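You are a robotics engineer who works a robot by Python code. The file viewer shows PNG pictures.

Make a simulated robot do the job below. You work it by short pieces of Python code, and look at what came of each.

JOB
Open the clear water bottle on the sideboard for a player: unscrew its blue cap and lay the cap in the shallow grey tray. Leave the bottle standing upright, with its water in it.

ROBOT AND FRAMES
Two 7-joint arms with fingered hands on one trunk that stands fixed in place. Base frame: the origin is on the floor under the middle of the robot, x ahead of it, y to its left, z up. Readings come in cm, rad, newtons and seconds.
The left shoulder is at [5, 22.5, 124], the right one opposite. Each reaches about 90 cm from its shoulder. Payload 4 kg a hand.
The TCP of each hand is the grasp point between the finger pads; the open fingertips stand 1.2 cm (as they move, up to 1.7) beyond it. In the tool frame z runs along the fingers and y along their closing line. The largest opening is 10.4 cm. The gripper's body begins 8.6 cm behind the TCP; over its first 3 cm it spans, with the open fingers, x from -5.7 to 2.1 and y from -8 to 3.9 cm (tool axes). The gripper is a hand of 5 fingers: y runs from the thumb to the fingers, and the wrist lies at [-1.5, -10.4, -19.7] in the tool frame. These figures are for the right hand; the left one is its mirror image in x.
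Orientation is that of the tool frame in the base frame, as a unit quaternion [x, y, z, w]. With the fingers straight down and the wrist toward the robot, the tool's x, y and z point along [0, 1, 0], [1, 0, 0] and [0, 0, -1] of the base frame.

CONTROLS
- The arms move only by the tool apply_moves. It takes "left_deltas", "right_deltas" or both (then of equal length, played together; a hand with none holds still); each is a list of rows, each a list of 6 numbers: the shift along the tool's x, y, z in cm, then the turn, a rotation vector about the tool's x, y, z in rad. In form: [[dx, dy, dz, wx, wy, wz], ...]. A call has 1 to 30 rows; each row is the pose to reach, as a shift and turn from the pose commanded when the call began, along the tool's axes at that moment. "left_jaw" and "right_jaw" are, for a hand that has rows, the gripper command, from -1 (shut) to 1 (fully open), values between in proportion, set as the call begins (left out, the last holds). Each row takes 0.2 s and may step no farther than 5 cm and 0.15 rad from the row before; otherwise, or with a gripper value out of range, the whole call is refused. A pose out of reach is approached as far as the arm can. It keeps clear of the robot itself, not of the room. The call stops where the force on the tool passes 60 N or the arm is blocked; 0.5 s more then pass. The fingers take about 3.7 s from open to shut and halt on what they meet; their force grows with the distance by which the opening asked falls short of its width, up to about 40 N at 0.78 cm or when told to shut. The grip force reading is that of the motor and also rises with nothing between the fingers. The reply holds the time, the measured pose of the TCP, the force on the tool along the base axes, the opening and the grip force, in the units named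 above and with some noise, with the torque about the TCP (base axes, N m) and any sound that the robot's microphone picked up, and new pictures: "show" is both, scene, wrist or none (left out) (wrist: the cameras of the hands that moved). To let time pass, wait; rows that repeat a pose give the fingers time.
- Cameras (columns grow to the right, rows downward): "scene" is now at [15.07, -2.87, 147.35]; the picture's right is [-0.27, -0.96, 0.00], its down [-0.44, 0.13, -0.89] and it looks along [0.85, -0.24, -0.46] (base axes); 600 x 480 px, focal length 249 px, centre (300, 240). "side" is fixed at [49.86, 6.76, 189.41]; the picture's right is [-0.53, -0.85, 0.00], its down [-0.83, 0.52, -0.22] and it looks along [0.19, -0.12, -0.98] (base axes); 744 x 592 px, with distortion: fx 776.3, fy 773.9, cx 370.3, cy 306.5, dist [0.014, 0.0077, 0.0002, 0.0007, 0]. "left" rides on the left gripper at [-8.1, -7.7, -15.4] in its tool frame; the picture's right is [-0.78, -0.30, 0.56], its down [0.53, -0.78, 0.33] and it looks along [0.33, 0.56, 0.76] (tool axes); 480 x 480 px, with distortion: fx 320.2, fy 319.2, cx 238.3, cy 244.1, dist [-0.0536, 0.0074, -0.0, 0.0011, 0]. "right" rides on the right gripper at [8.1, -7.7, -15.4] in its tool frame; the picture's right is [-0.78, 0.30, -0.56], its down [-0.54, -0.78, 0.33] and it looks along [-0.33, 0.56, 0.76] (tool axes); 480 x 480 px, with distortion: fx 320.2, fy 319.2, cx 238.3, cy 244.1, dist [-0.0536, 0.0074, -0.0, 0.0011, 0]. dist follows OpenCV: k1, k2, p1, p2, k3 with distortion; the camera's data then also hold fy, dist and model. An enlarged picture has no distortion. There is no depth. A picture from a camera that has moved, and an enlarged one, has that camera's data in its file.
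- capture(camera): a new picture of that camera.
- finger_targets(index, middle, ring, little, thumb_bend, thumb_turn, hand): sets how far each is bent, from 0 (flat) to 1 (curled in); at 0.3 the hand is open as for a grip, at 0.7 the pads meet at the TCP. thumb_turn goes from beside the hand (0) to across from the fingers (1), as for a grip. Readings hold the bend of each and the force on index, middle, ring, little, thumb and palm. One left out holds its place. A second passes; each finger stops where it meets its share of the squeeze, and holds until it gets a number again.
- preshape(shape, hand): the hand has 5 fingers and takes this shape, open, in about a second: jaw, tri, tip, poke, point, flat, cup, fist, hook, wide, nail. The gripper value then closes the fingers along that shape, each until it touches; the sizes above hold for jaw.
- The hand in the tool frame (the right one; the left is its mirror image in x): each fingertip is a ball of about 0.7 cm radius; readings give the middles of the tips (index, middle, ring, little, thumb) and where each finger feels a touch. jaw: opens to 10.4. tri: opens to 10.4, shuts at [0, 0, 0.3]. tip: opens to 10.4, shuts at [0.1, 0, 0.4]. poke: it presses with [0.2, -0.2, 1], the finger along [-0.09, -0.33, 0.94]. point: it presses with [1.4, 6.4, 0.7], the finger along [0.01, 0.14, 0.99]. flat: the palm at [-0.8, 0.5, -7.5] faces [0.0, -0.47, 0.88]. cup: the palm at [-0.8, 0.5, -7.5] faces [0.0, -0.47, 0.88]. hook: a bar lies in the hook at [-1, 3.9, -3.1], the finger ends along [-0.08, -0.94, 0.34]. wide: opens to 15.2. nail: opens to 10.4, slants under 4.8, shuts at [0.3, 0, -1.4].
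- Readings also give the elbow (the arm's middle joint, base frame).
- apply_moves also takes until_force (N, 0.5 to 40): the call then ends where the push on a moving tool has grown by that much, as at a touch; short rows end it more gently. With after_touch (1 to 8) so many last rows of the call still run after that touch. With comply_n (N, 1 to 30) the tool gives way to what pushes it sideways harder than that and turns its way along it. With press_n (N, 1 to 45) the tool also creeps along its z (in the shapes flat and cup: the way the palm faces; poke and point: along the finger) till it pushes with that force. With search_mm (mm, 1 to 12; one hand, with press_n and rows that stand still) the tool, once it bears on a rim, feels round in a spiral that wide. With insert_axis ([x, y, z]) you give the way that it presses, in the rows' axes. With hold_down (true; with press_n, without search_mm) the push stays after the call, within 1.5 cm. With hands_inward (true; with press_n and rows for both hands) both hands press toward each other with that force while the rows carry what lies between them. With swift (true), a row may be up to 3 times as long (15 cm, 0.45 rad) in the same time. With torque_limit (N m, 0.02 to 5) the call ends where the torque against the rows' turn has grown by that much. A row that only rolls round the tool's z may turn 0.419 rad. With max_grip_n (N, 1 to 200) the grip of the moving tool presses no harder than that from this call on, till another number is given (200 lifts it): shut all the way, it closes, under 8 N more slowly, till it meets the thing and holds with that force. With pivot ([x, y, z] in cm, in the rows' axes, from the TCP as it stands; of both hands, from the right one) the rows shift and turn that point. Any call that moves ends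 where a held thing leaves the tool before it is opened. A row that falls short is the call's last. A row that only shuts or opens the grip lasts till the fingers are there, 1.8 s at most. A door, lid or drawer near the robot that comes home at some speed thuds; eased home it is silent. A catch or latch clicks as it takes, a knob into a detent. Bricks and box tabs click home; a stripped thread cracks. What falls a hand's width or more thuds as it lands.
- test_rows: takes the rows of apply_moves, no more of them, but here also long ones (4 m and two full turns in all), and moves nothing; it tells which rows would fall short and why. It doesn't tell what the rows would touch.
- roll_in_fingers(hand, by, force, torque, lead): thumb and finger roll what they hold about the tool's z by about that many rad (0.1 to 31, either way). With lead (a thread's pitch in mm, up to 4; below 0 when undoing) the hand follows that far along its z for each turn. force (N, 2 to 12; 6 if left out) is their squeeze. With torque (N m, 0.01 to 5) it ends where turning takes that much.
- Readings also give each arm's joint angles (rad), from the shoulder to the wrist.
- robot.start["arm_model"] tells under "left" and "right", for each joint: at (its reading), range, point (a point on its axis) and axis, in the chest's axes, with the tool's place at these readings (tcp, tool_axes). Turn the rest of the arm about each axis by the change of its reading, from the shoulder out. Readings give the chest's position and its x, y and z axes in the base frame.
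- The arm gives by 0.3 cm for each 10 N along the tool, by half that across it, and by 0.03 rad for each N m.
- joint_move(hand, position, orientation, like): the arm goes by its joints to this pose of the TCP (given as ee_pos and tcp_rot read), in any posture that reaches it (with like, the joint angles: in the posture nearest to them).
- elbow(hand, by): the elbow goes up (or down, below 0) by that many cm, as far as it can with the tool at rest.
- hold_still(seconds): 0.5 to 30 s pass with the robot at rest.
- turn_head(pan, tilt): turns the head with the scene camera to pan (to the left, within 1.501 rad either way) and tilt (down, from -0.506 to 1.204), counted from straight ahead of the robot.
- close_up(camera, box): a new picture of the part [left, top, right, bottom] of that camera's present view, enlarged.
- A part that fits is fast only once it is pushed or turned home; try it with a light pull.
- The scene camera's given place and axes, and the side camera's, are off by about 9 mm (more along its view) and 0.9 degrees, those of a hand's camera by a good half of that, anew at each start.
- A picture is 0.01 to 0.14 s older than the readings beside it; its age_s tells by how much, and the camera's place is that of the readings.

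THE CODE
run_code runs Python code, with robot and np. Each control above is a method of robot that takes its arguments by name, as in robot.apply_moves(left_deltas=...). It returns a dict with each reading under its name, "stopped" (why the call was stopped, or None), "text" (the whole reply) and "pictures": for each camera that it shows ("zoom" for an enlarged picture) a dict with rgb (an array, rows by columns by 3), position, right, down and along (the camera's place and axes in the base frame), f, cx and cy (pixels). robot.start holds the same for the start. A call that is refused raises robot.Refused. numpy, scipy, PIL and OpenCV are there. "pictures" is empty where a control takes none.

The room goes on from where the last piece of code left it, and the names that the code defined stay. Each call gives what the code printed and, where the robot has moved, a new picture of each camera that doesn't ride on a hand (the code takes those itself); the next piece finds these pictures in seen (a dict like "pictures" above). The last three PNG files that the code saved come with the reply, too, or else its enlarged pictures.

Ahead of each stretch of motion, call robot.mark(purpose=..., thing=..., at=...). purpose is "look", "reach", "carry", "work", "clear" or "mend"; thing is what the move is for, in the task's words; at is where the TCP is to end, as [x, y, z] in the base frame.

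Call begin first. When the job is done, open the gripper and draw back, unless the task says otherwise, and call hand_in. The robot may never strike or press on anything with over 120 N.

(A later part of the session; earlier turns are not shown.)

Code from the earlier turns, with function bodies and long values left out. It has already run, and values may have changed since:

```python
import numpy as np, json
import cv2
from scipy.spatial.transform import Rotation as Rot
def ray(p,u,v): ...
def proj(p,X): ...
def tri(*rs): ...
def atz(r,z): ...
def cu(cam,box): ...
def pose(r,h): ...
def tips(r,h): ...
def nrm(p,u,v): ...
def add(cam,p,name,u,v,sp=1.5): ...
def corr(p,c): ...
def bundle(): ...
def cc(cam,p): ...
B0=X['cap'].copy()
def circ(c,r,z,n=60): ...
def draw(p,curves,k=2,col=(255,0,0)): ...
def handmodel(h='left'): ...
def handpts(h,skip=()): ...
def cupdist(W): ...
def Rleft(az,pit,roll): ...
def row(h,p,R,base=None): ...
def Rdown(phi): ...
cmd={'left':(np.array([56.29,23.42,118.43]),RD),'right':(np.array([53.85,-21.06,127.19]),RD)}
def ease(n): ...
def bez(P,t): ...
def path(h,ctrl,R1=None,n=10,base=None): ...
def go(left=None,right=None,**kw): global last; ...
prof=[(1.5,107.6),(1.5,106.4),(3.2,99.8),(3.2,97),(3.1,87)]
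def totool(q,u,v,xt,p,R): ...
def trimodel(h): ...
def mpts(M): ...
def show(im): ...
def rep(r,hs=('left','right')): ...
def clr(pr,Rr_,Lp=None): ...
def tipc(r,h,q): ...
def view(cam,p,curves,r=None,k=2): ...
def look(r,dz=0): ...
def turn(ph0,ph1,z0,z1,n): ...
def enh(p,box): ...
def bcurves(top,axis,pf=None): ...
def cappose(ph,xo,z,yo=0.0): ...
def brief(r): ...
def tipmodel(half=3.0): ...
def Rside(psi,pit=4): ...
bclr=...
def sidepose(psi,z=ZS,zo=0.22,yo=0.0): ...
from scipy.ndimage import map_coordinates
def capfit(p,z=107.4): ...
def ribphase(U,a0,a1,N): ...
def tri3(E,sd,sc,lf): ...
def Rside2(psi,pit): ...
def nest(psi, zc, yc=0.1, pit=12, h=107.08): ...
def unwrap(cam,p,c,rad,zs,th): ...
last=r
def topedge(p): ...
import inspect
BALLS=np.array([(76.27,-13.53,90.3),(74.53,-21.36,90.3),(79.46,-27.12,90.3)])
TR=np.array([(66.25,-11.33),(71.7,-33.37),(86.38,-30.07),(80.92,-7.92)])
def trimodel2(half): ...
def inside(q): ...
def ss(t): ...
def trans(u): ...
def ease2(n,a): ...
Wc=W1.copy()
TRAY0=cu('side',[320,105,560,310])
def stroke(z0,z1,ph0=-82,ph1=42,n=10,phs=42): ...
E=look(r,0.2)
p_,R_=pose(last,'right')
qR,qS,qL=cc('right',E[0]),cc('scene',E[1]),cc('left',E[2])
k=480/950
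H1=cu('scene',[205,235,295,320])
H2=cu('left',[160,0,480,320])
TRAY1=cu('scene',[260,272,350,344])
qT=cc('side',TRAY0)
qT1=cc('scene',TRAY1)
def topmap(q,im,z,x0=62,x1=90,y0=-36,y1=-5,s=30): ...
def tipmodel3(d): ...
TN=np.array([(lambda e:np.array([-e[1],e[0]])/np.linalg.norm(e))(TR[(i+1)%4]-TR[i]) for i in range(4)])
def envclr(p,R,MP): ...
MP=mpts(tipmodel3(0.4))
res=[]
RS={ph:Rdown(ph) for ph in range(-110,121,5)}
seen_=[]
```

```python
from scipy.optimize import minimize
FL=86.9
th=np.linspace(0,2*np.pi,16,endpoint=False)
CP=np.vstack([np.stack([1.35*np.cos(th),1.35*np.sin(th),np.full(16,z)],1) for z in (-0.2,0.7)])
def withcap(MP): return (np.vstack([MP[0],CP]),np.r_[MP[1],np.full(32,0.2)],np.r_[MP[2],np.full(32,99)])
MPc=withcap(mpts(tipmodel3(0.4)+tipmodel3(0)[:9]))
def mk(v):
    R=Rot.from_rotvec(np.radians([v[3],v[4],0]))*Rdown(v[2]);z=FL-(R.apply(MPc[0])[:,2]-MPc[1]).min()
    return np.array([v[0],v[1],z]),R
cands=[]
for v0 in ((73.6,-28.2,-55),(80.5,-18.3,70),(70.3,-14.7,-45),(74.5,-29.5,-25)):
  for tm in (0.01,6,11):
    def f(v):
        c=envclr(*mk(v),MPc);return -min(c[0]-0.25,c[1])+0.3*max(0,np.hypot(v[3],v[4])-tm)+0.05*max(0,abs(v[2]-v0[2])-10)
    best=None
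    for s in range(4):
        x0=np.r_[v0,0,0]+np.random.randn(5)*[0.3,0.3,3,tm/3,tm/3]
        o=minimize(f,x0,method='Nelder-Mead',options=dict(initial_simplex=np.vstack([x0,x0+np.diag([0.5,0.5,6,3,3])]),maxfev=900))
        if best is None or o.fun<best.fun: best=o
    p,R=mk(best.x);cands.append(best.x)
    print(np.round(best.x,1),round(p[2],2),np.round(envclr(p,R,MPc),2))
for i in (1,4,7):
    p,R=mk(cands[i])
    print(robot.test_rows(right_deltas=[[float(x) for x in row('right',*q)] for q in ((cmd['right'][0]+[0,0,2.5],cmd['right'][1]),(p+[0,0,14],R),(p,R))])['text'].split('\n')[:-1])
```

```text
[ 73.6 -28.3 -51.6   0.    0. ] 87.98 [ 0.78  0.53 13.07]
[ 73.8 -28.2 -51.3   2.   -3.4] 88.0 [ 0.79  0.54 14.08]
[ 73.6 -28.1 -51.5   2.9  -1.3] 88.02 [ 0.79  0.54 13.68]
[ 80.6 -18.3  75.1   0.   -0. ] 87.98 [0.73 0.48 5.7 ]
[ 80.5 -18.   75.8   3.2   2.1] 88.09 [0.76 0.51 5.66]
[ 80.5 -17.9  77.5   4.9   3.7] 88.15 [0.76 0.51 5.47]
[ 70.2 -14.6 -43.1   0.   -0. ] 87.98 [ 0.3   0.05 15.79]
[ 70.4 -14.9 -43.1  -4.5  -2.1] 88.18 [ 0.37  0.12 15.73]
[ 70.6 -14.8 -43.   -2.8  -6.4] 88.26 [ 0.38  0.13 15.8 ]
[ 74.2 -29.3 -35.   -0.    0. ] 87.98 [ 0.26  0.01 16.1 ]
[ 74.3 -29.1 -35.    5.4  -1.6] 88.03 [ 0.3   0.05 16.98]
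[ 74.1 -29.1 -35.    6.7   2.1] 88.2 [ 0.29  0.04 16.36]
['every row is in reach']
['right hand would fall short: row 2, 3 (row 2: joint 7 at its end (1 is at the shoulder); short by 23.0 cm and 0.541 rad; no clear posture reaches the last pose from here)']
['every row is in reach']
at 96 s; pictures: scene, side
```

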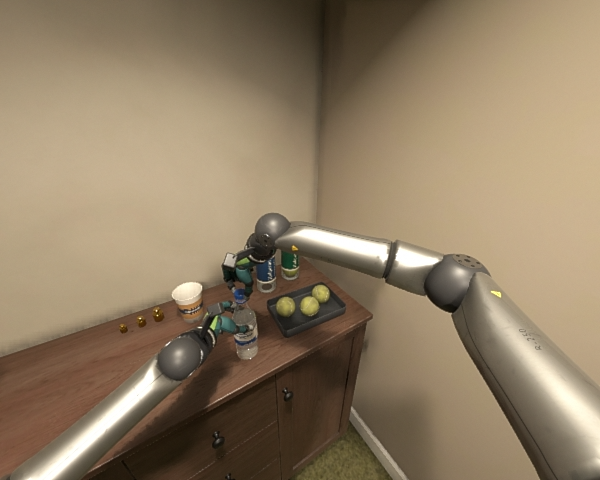

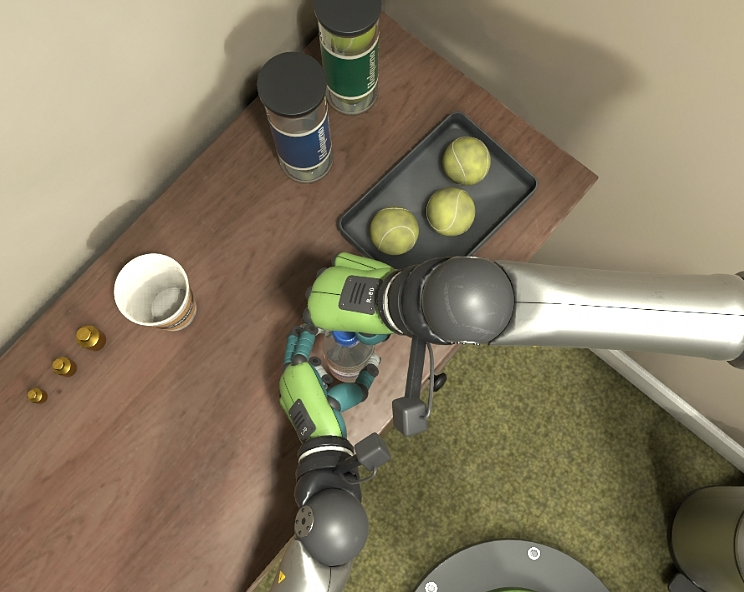

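```python
HPr,HRr,HIr=withcap(mpts(tipmodel3(0)))
PT=np.array([73.6,-28.3]);PHT=-51.6
p0,R0=cmd['right']
up=[(p0+[0,0,z],R0) for z in (0.15,0.45,0.9,1.55)]
arc=path('right',[p0+[0,0,7],np.r_[PT,116],np.r_[PT,95.0]],Rdown(PHT),18,base=up[-1])
PP=up+arc
print([(clr(*q)[0],bclr(*q),round(min(envclr(*q,MPc)),1)) for q in PP])
print(max((PP[i+1][1]*PP[i][1].inv()).magnitude() for i in range(len(PP)-1)),[round(float(np.linalg.norm(PP[i+1][0]-PP[i][0])),1) for i in range(len(PP)-1)])
# smooth the hand-over between the lift and the arc
ts=np.linspace(0,1,300);cp=[up[-1][0],p0+[0,0,7],np.r_[PT,116],np.r_[PT,95.0]]
pts=np.array([bez(cp,t) for t in ts]);L_=np.r_[0,np.cumsum(np.linalg.norm(np.diff(pts,axis=0),axis=1))]
st=np.array([0.9,1.3,1.8,2.3,2.7,2.9,3,3,3,3,3,3,2.8,2.3,1.7,1.1,0.5]);es=np.cumsum(st)/st.sum()
PP=up+[(bez(cp,np.interp(e,L_/L_[-1],ts)),Rdown(42+(PHT-42)*e)) for e in es]
t=robot.test_rows(right_deltas=[[float(x) for x in row('right',*q)] for q in PP+[(np.r_[PT,87.9],Rdown(PHT))]])['text'];print(t)
if t.startswith('every') and min(clr(*q)[0] for q in PP)>1.5:
    robot.mark(purpose='carry',thing='blue cap to the shallow grey tray',at=[73.6,-28.3,88.0])
    r=go(right=PP,max_grip_n=10);brief(r);print(r['right_joint angles'],r['right_elbow'])
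    G1=cu('right',[40,130,340,430]);G2=cu('scene',[280,262,360,326]);G3=cu('side',[400,110,560,240]);G4=cu('left',[200,100,480,380])
    foot=[circ(PT,1.53,86.9)]+[np.c_[np.vstack([TR,TR[:1]]),np.full(5,90.1)]]
    show(np.hstack([view('right',G1,foot,r),view('left',G4,foot,r)]))
    show(np.hstack([cv2.resize(view('side',G3,foot,r),(950,760),interpolation=cv2.INTER_AREA),cv2.resize(view('scene',G2,foot,r),(950,760),interpolation=cv2.INTER_AREA)]))
```

```text
[(4.2, -0.5, np.float64(19.3)), (4.3, -0.5, np.float64(19.6)), (4.6, -0.0, np.float64(20.0)), (5.1, 0.6, np.float64(20.6)), (5.4, 0.8, np.float64(20.8)), (6.3, 1.6, np.float64(21.2)), (7.7, 2.5, np.float64(21.0)), (9.6, 3.5, np.float64(20.5)), (11.7, 5.1, np.float64(19.7)), (13.0, 7.5, np.float64(18.3)), (14.3, 10.3, np.float64(17.1)), (15.7, 13.1, np.float64(16.5)), (17.1, 15.9, np.float64(16.4)), (18.3, 17.6, np.float64(14.7)), (19.6, 17.1, np.float64(12.9)), (20.9, 16.8, np.float64(10.8)), (22.1, 16.3, np.float64(8.4)), (21.3, 16.0, np.float64(6.2)), (20.4, 15.9, np.float64(4.6)), (19.7, 15.9, np.float64(3.4)), (19.3, 15.9, np.float64(2.8)), (19.1, 16.0, np.float64(2.6))]
0.12965303014815038 [0.3, 0.5, 0.6, 0.3, 0.9, 1.5, 2.1, 2.7, 3.2, 3.2, 3.2, 3.2, 3.2, 3.2, 3.2, 3.2, 2.7, 2.1, 1.5, 0.9, 0.3]
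every row is in reach
right fingertips at the last pose, as now bent (base frame): [[74.7, -29.9, 87.3], [72.6, -28.7, 93.6], [71.2, -29.5, 94.2], [70.2, -30.2, 94.8], [72.1, -26.7, 87.4]]
t 100.9 None 
 R [73.55, -28.41, 94.75] F [-0.2, -0.8, 0.1] T [-0.01, -0.03, -0.02] ff [8.9, 0.0, 0.1, 0.0, 8.8, 0.0] g 10.4 w 2.67 
   tips [[0.08, 1.97, 0.4], [-0.89, -0.26, -5.85], [0.02, -2.08, 0.3]] touch [[0.11, 1.51, 0.38], None, None, None, [-0.04, -1.55, 0.36]] 
 L [64.88, -0.02, 98.88] F [-0.5, -0.5, 10.5] T [-0.07, 0.21, 0.0] ff [19.3, 19.4, 0.1, 0.0, 37.8, 0.0] tips [[-0.95, 3.19, 0.47], [0.84, 3.28, 0.4], [0.03, -3.3, 0.22]] ["right joints allow a turn about the tool's z of: [0.524, -1.047]"]
[1.466, 0.457, -1.677, 0.998, -2.22, 1.356, -1.562] [37.0, -36.3, 120.64]
at 101 s; pictures: scene, side, v084.png, v085.png
```

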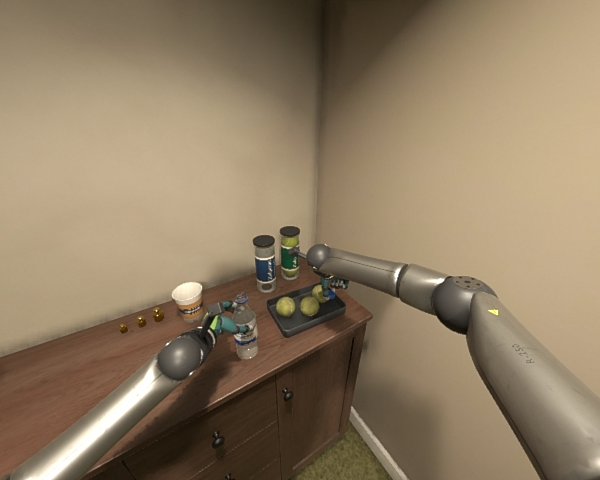

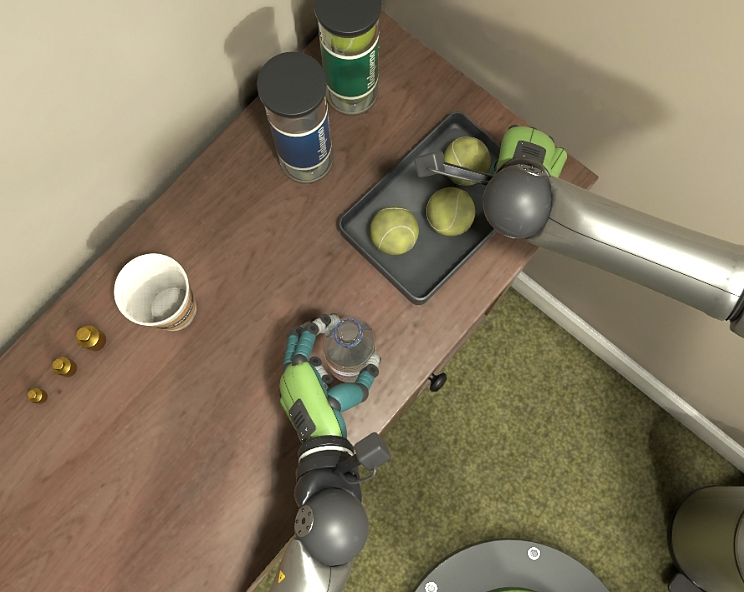

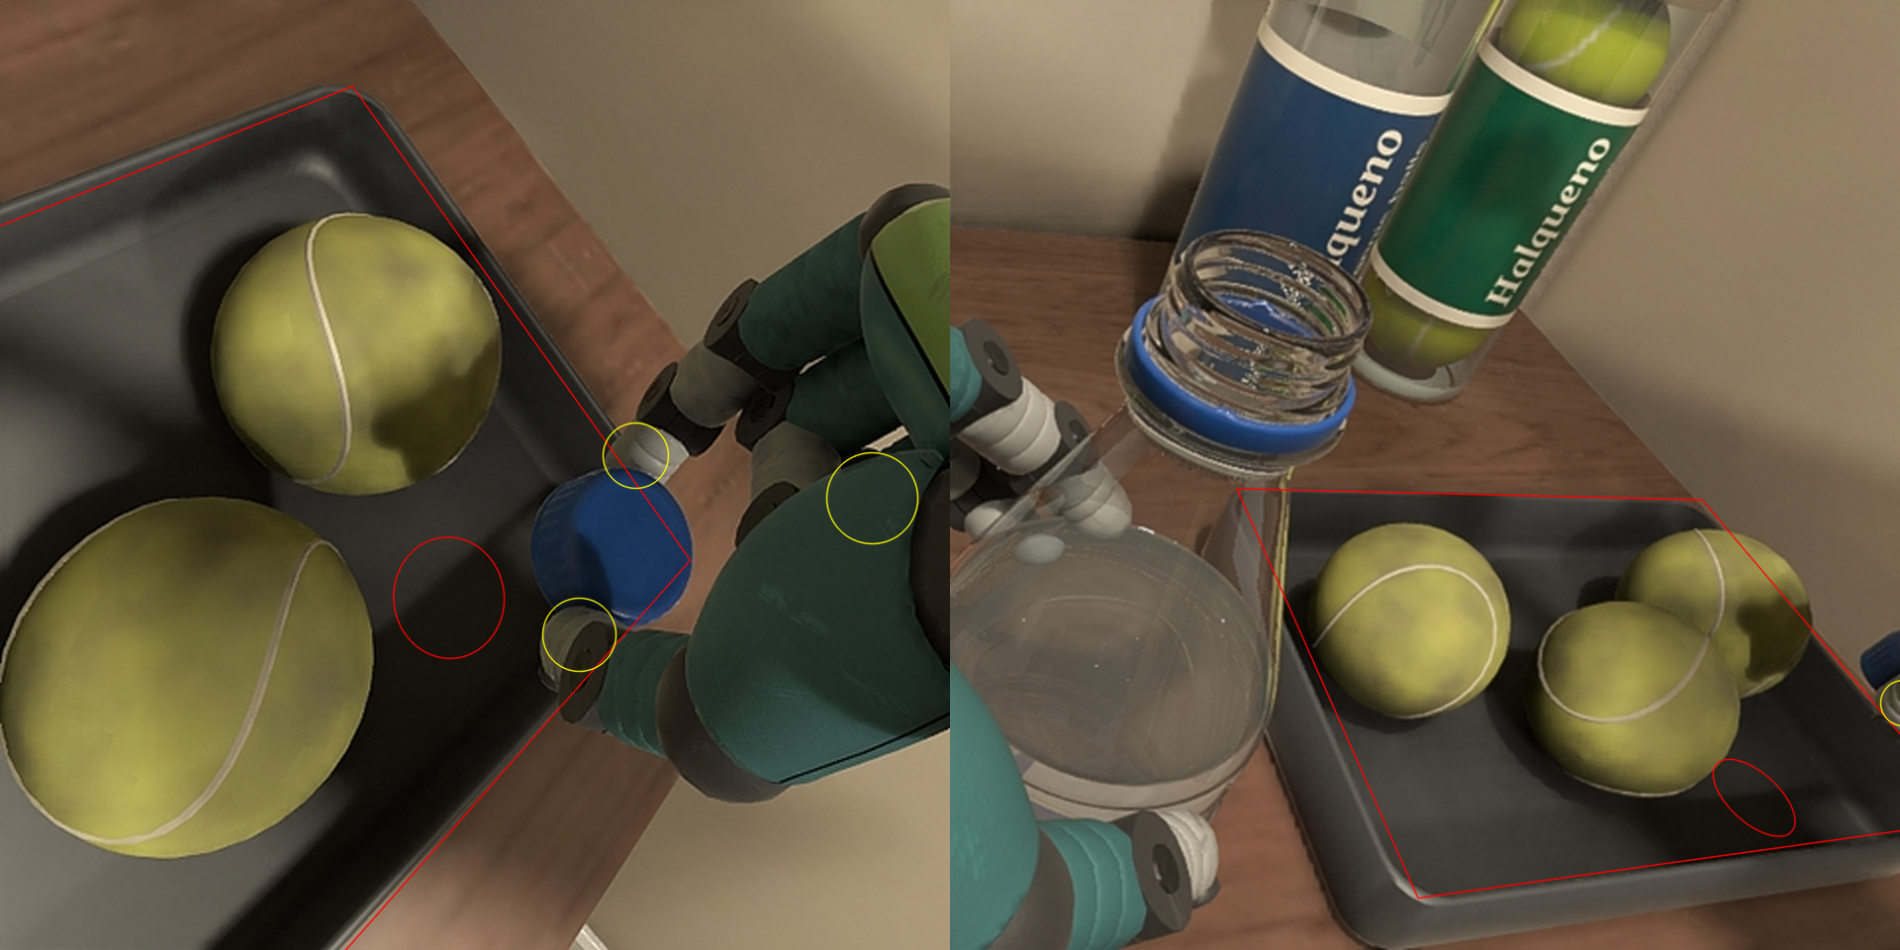

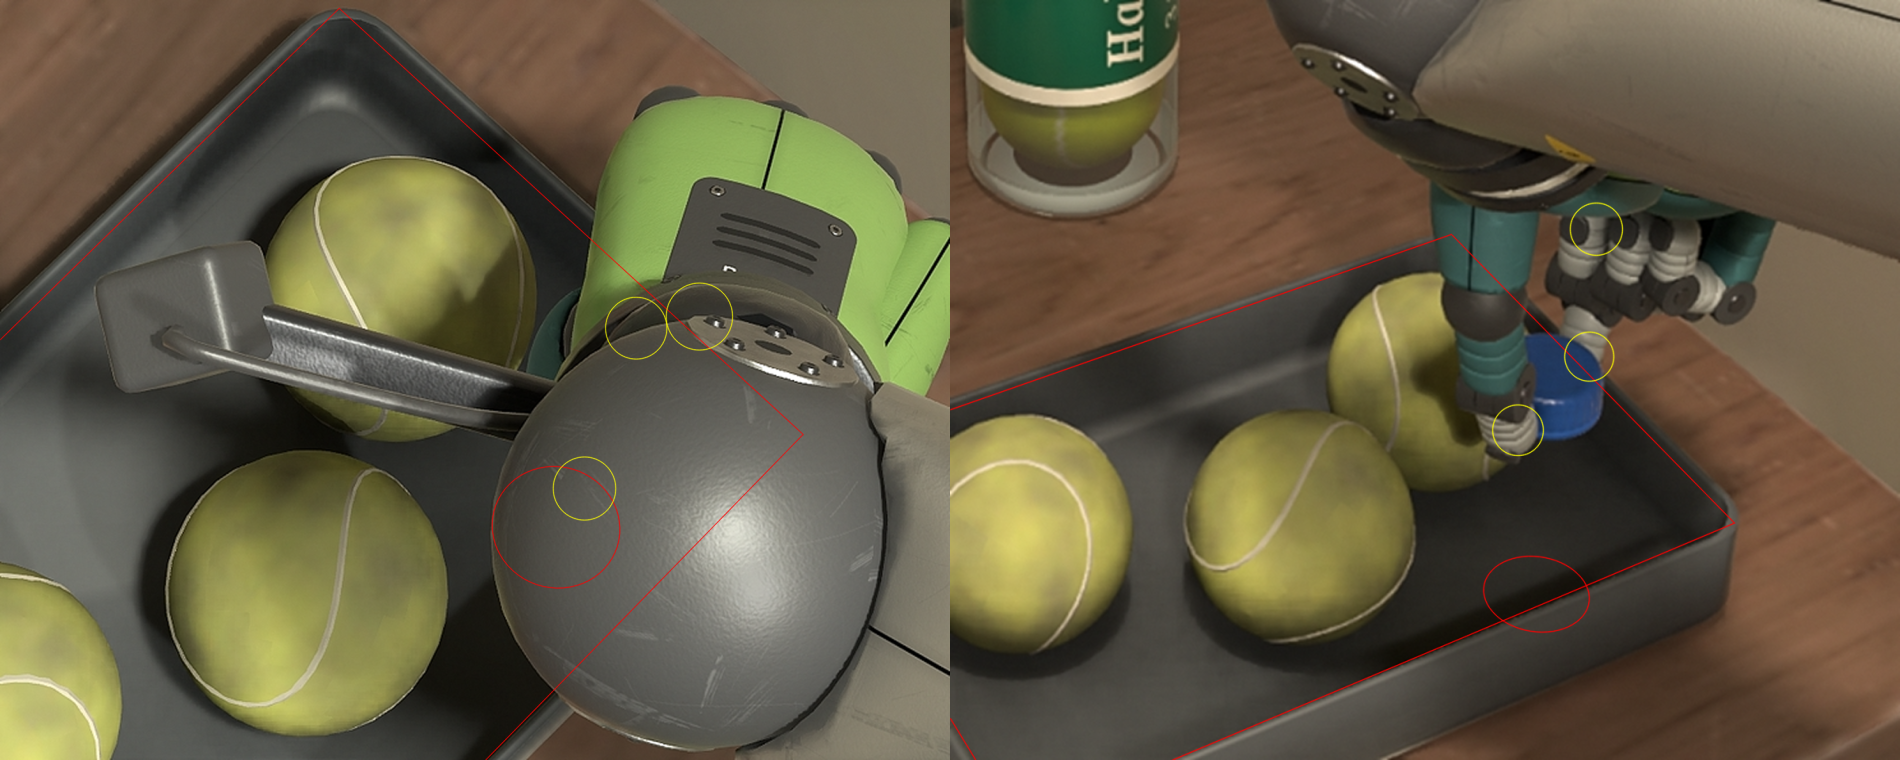

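```python
q=cc('right',G1);im=G1['rgb'].astype(float)
m=(((im[...,1]-im[...,2])/(im[...,1]+im[...,2]+10)>0.17)&(im[...,1]>0.85*im[...,0])&(im[...,1]<1.1*im[...,0])).astype(np.uint8)
m=cv2.morphologyEx(m,cv2.MORPH_CLOSE,np.ones((7,7),np.uint8))
cs,_=cv2.findContours(m,cv2.RETR_EXTERNAL,cv2.CHAIN_APPROX_NONE)
for c_ in cs:
    if cv2.contourArea(c_)<8000: continue
    h_=cv2.convexHull(c_)[:,0];h_=h_[h_[:,0]>1]
    D=np.array([ray(q,*u)[1] for u in h_]);a=np.linalg.lstsq(D,np.ones(len(D)),rcond=None)[0]
    ca=1/np.linalg.norm(a);d=a*ca;P=atz((np.array(q['position']),d),90.2)
    print(P,'r',np.linalg.norm(P-q['position'])*np.sqrt(1-ca*ca),np.std(D@a))
for u in ((322,948),(430,835),(540,705),(400,130),(500,270),(590,400)):
    P=atz(ray(q,u[0]*480/950,u[1]*480/950),90.1);print(u,P,round(inside(P[:2]),2))
rep(last,('right',))
G5=cu('right',[130,300,260,430]);show((255*(view('right',G5,foot,None)/255.)**0.6).astype(np.uint8))
```

```text
[ 75.93 -24.76  90.2 ] r 6.605189571900759 0.0058254513190058995
(322, 948) [ 69.17 -21.64  90.1 ] 0.36
(430, 835) [ 69.72 -24.27  90.1 ] 0.26
(540, 705) [ 70.68 -27.68  90.1 ] 0.38
(400, 130) [ 84.99 -30.83  90.1 ] -0.43
(500, 270) [ 80.68 -31.8   90.1 ] -0.44
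(590, 400) [ 76.62 -32.65  90.1 ] -0.37
t 100.9 stopped None
right pos [ 73.55 -28.41  94.75] err [-0.05 -0.11 -0.25] rot err deg [ 0.18  0.18 -0.12]
   right_contact_force [-0.2, -0.8, 0.1]
   right_torque [-0.01, -0.03, -0.02]
   right_gripper_width 2.67
   right_grasp_force 10.4
   right_bend [0.6, 1.0, 1.0, 1.0, 0.6, 1.0]
   right_finger forces [8.9, 0.0, 0.1, 0.0, 8.8, 0.0]
   right_fingertips [[0.08, 1.97, 0.4], [-0.89, -0.26, -5.85], [-2.44, -0.53, -6.53], [-3.68, -0.59, -7.05], [0.02, -2.08, 0.3]]
   right_touch [[0.11, 1.51, 0.38], None, None, None, [-0.04, -1.55, 0.36]]
   right_joint angles [1.466, 0.457, -1.677, 0.998, -2.22, 1.356, -1.562]
   right_elbow [37.0, -36.3, 120.64]
["right joints allow a turn about the tool's z of: [0.524, -1.047]"]
at 101 s; pictures: v086.png
```

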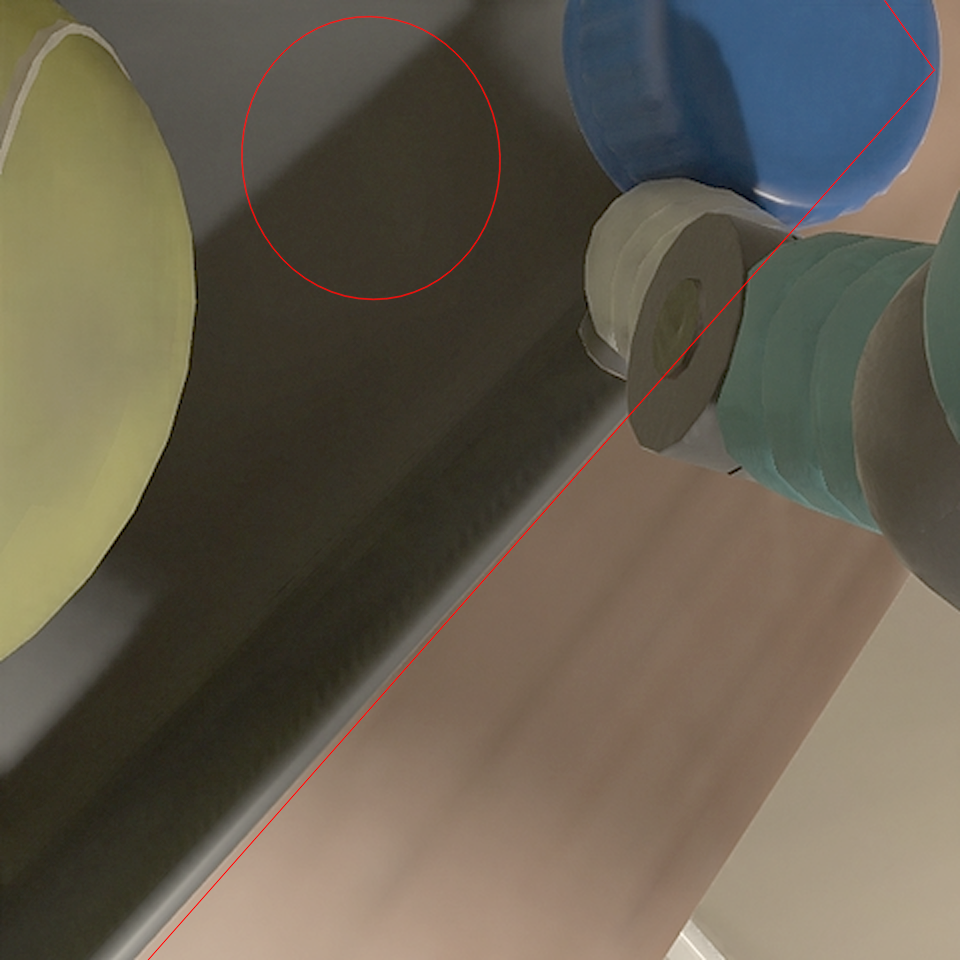

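```python
def ballfit(q,im,c0):
    o=np.array(q['position']);d=c0-o;dist=np.linalg.norm(d);d/=dist
    a=np.cross(d,[1,0,0]);a/=np.linalg.norm(a);b=np.cross(d,a);Y=cv2.GaussianBlur(im[...,1]-im[...,2],(0,0),1);D=[]
    for t in np.linspace(0,2*np.pi,90,endpoint=False):
        rs=np.linspace(2.6,4.2,80);P=c0+rs[:,None]*(np.cos(t)*a+np.sin(t)*b);uv=proj(q,P)
        if uv.min()<1: continue
        v=map_coordinates(Y,[uv[:,1],uv[:,0]],order=1);g=np.gradient(v);i=g.argmin()
        D.append((P[i]-o)/np.linalg.norm(P[i]-o))
    D=np.array(D);w=np.ones(len(D),bool)
    for _ in range(5):
        x=np.linalg.lstsq(D[w],np.ones(w.sum()),rcond=None)[0];e=abs(D@x-1);w=e<max(2.5*np.median(e),1e-5)
    ca=1/np.linalg.norm(x);P=atz((o,x*ca),90.2);return P,np.linalg.norm(P-o)*np.sqrt(1-ca*ca),(o,x*ca)
BR=[]
for b in BALLS[1:]:
    f1=ballfit(q,im,b);f2=ballfit(qT,TRAY0['rgb'].astype(float),b);f3=ballfit(qT1,TRAY1['rgb'].astype(float),b)
    print(b,'\n hand',f1[:2],'side',f2[:2],'scene',f3[:2],tri(f1[2],f2[2],f3[2]));BR.append(f1[0])
```

```text
[ 74.53 -21.36  90.3 ] 
 hand (array([ 74.81, -21.54,  90.2 ]), np.float64(3.173603390626094)) side (array([ 74.58, -21.37,  90.2 ]), np.float64(3.2380577604666407)) scene (array([ 74.66, -21.34,  90.2 ]), np.float64(3.216069311290008)) (array([ 74.73, -21.45,  90.08]), [0.14, 0.13, 0.09])
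[ 79.46 -27.12  90.3 ] 
 hand (array([ 79.61, -27.19,  90.2 ]), np.float64(3.1692447317413754)) side (array([ 79.49, -27.14,  90.2 ]), np.float64(3.235236326880421)) scene (array([ 79.59, -27.06,  90.2 ]), np.float64(3.2177620342471496)) (array([ 79.53, -27.1 ,  90.27]), [0.08, 0.07, 0.06])
at 101 s; pictures: none, as the robot has not moved
```

```python
BALLS0=BALLS.copy();TR0=TR.copy()
BALLS[1]=(74.78,-21.5,90.15);BALLS[2]=(79.6,-27.17,90.15);TR=TR0+[0.36,-0.1]
f=lambda v:-(lambda c:min(c[0]-0.1,c[1]))(envclr(np.r_[v[:2],87.95],Rdown(v[2]),MPc))
x0=np.array([73.9,-28.4,-51.6]);o=minimize(f,x0,method='Nelder-Mead',options=dict(initial_simplex=np.vstack([x0,x0+np.diag([0.3,0.3,3])])))
print(o.x,[np.round(envclr(np.r_[o.x[:2],z],Rdown(o.x[2]),MPc)[:2],2).tolist() for z in (93,92,91,90,89,87.95)])
if -o.fun>0.35 and np.linalg.norm(o.x[:2]-PT)<0.8:
    PT2=o.x[:2]+[0.04,0.08];PH2=o.x[2]
    zs=[94.6,93.9,93,92,91,90,89.3,88.85,88.55,88.35,88.2,88.08,87.96,87.84,87.72,87.6]
    PP=[(np.r_[PT+(PT2-PT)*min(1,(95-z)/2.5),z],Rdown(PHT+(PH2-PHT)*min(1,(95-z)/2.5))) for z in zs]
    robot.mark(purpose='carry',thing='blue cap to the shallow grey tray',at=[float(PT2[0]),float(PT2[1]),87.9])
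    r=go(right=PP,until_force=2.5);brief(r)
    def look3(r):
        G1=cu('right',[100,170,340,410]);G2=cu('scene',[300,280,350,320]);G4=cu('left',[380,260,480,360])
        g=lambda im:(255*(im/255.)**0.65).astype(np.uint8)
        show(g(np.hstack([view('right',G1,[],None),view('left',G4,[],None)])));show(g(view('scene',G2,[],None)));return G1,G2,G4
    G=look3(r)
```

```text
[ 73.98 -28.34 -51.48] [[1.34, 2.56], [0.99, 1.86], [0.85, 1.39], [0.84, 1.06], [0.72, 0.73], [0.65, 0.55]]
t 105.8 stopped in row 16 (right hand): the force on the tool changed by as much as was asked; the commanded pose now lies on the row's line, as far along as the tool got 
 R [73.86, -28.33, 87.68] F [0.1, -1.8, 1.3] T [0.01, -0.03, -0.01] ff [9.8, 0.0, 0.0, 0.0, 9.2, 0.1] g 9.8 w 2.71 
   tips [[0.08, 1.97, 0.4], [-0.89, -0.26, -5.85], [0.15, -2.07, 0.33]] touch [[0.22, 1.62, 0.34], None, None, None, [0.09, -1.59, 0.29]] 
 L [64.99, 0.07, 98.94] F [0.2, -1.0, 2.3] T [-0.06, 0.16, -0.03] ff [18.8, 19.6, 0.1, 0.0, 37.8, 0.0] tips [[-0.93, 3.19, 0.38], [0.84, 3.28, 0.4], [0.03, -3.3, 0.22]] ["right joints allow a turn about the tool's z of: [0.349, -1.047]", "stopped in row 16 (right hand): the force on the tool changed by as much as was asked; the commanded pose now lies on the row's line, as far along as the tool got"]
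at 106 s; pictures: scene, side, v087.png, v088.png
```

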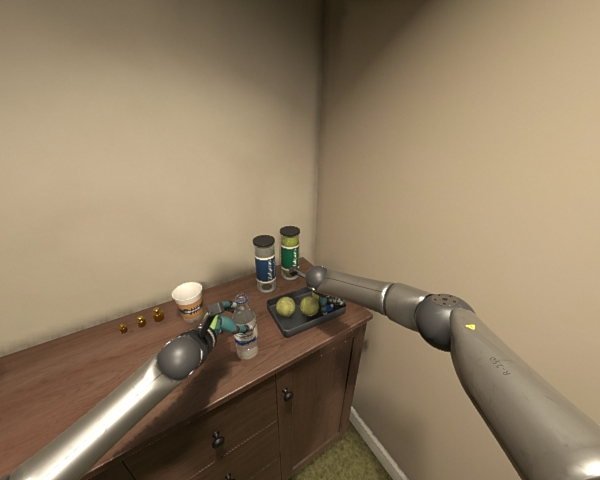

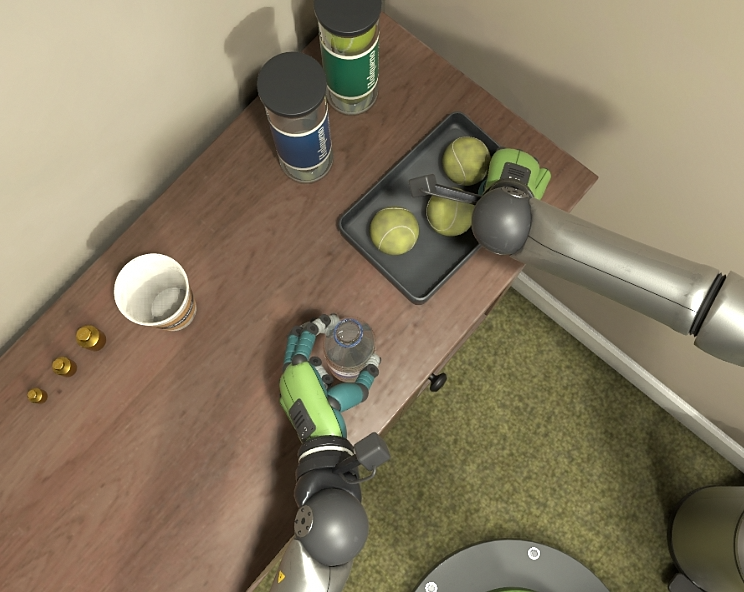

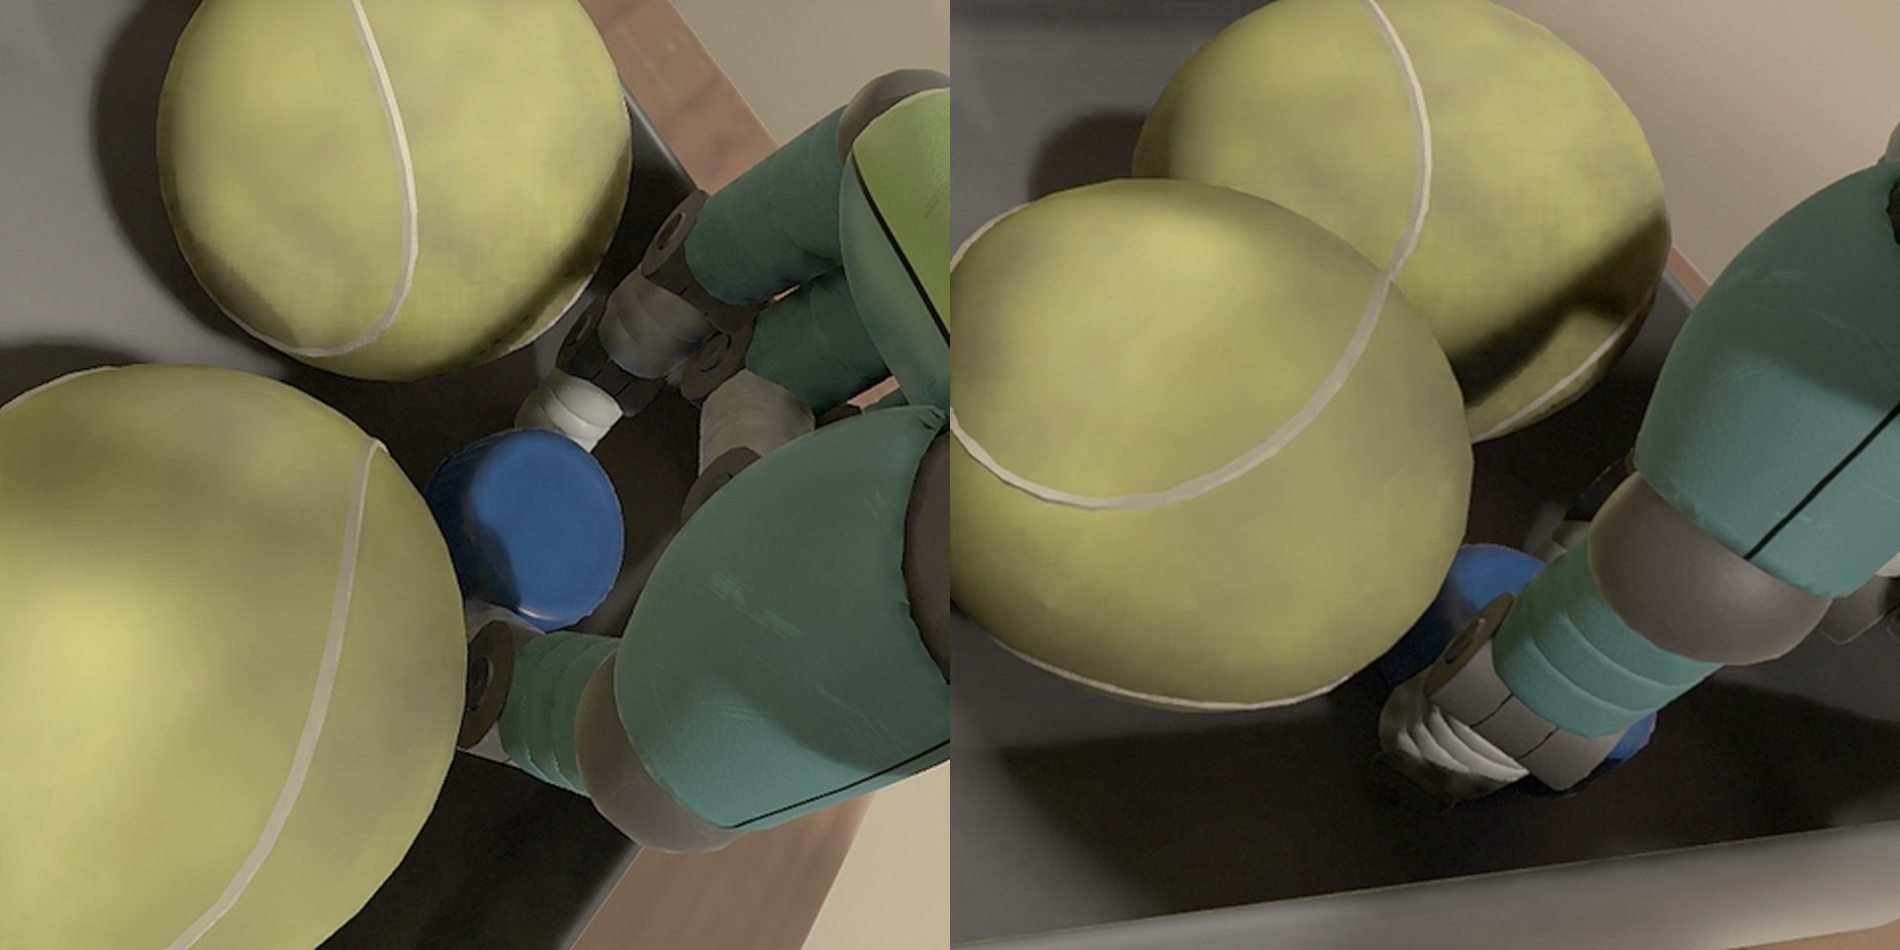

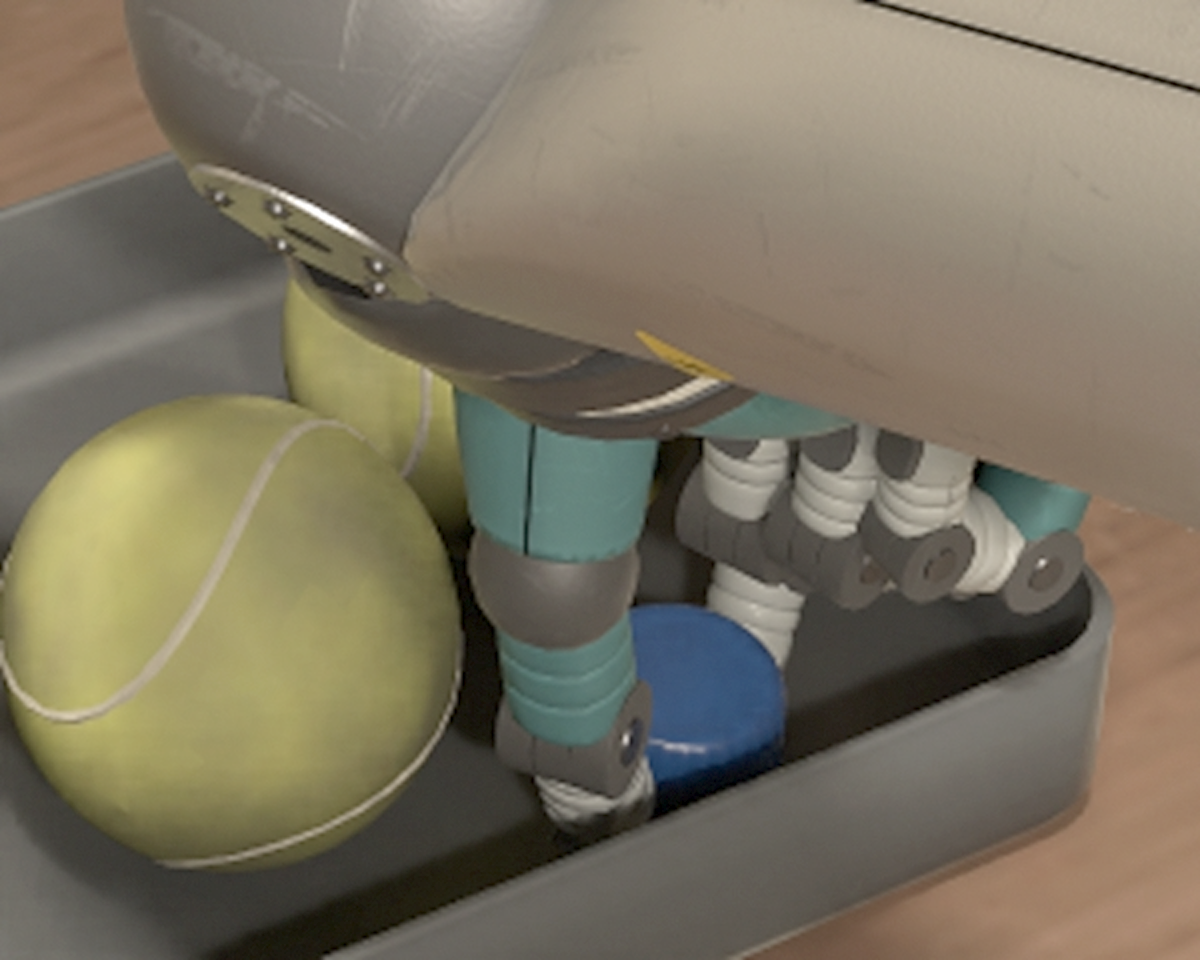

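```python
p0,R0=cmd['right']
up=[(p0+[0,0,z],R0) for z in (0,0.2,0.7,1.6,2.9,4.5,6.4,8.5)]
pe=np.array([67,-24,106.0]);cp=[up[-1][0],p0+[0,0,15],pe]
st=np.array([2.2,2.3,2.3,2.1,1.7,1.2,0.7,0.3]);es=np.cumsum(st)/st.sum()
rv=(Rdown(-40)*R0.inv()).as_rotvec()
PP=up+[(bez(cp,e),Rot.from_rotvec(rv*e)*R0) for e in es]
t=robot.test_rows(right_deltas=[[float(x) for x in row('right',*q)] for q in PP])['text'];print(t)
if t.startswith('every'):
    robot.mark(purpose='clear',thing='blue cap in the shallow grey tray',at=[float(x) for x in pe])
    r=go(right=PP,right_jaw=-0.32);brief(r);print(r['right_joint angles'],r['right_elbow'])
    rep(r,('left',))
    G1=cu('right',[20,160,260,400]);G2=cu('scene',[260,272,350,344])
    show(np.hstack([cv2.resize(G1['rgb'],(800,800)),cv2.resize(G2['rgb'],(1000,800))]))
    G3=cu('scene',[160,255,310,375]);G4=cu('side',[100,190,400,430])
    cv=[circ(Wc,r_,z) for r_,z in prof]+[circ(np.array(B0[:2]),r_,z) for r_,z in prof]
    show(np.hstack([cv2.resize(view('side',G4,cv),(950,760),interpolation=cv2.INTER_AREA),cv2.resize(view('scene',G3,cv),(950,760),interpolation=cv2.INTER_AREA)]))
```

```text
every row is in reach
right fingertips at the last pose, as now bent (base frame): [[68.6, -25.1, 105.5], [66.2, -24.4, 111.8], [65.0, -25.5, 112.4], [64.1, -26.3, 113.0], [65.4, -22.5, 105.6]]
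t 110.0 None 
 R [67.05, -23.98, 105.86] F [0.1, 0.0, -0.4] T [0.0, 0.02, 0.02] ff [0.0, 0.1, 0.0, 0.0, 0.0, 0.0] g 0.0 w 3.55 
   tips [[0.05, 2.53, 0.37], [-0.93, -0.48, -4.87], [-0.02, -2.66, 0.3]] touch None 
 L [65.0, 0.1, 98.92] F [-0.7, -0.8, 2.0] T [-0.01, 0.09, 0.01] ff [19.2, 19.5, 0.0, 0.0, 37.6, 0.0] tips [[-0.93, 3.19, 0.38], [0.84, 3.28, 0.4], [0.03, -3.3, 0.22]] ["right joints allow a turn about the tool's z of: [1.396, -1.047]"]
[1.648, 0.625, -1.642, 1.464, -2.157, 1.536, -1.585] [34.39, -41.63, 126.06]
t 110.0 stopped None
left pos [65.    0.1  98.92] err [0.   0.1  0.92] rot err deg [-0.58  0.06 -0.18]
   left_contact_force [-0.7, -0.8, 2.0]
   left_torque [-0.01, 0.09, 0.01]
   left_gripper_width 4.25
   left_grasp_force 38.4
   left_bend [0.51, 0.5, 1.0, 1.0, 0.55, 1.0]
   left_finger forces [19.2, 19.5, 0.0, 0.0, 37.6, 0.0]
   left_fingertips [[-0.93, 3.19, 0.38], [0.84, 3.28, 0.4], [2.52, -0.36, -6.57], [3.64, -0.49, -7.09], [0.03, -3.3, 0.22]]
   left_touch [[-0.86, 2.97, 0.23], [0.8, 2.95, 0.32], None, None, [-0.03, -2.89, 0.27]]
   left_joint angles [0.798, 0.489, -0.988, 1.717, 0.255, -0.813, 1.799]
   left_elbow [28.35, 37.58, 102.76]
["right joints allow a turn about the tool's z of: [1.396, -1.047]"]
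at 110 s; pictures: scene, side, v089.png, v090.png
```

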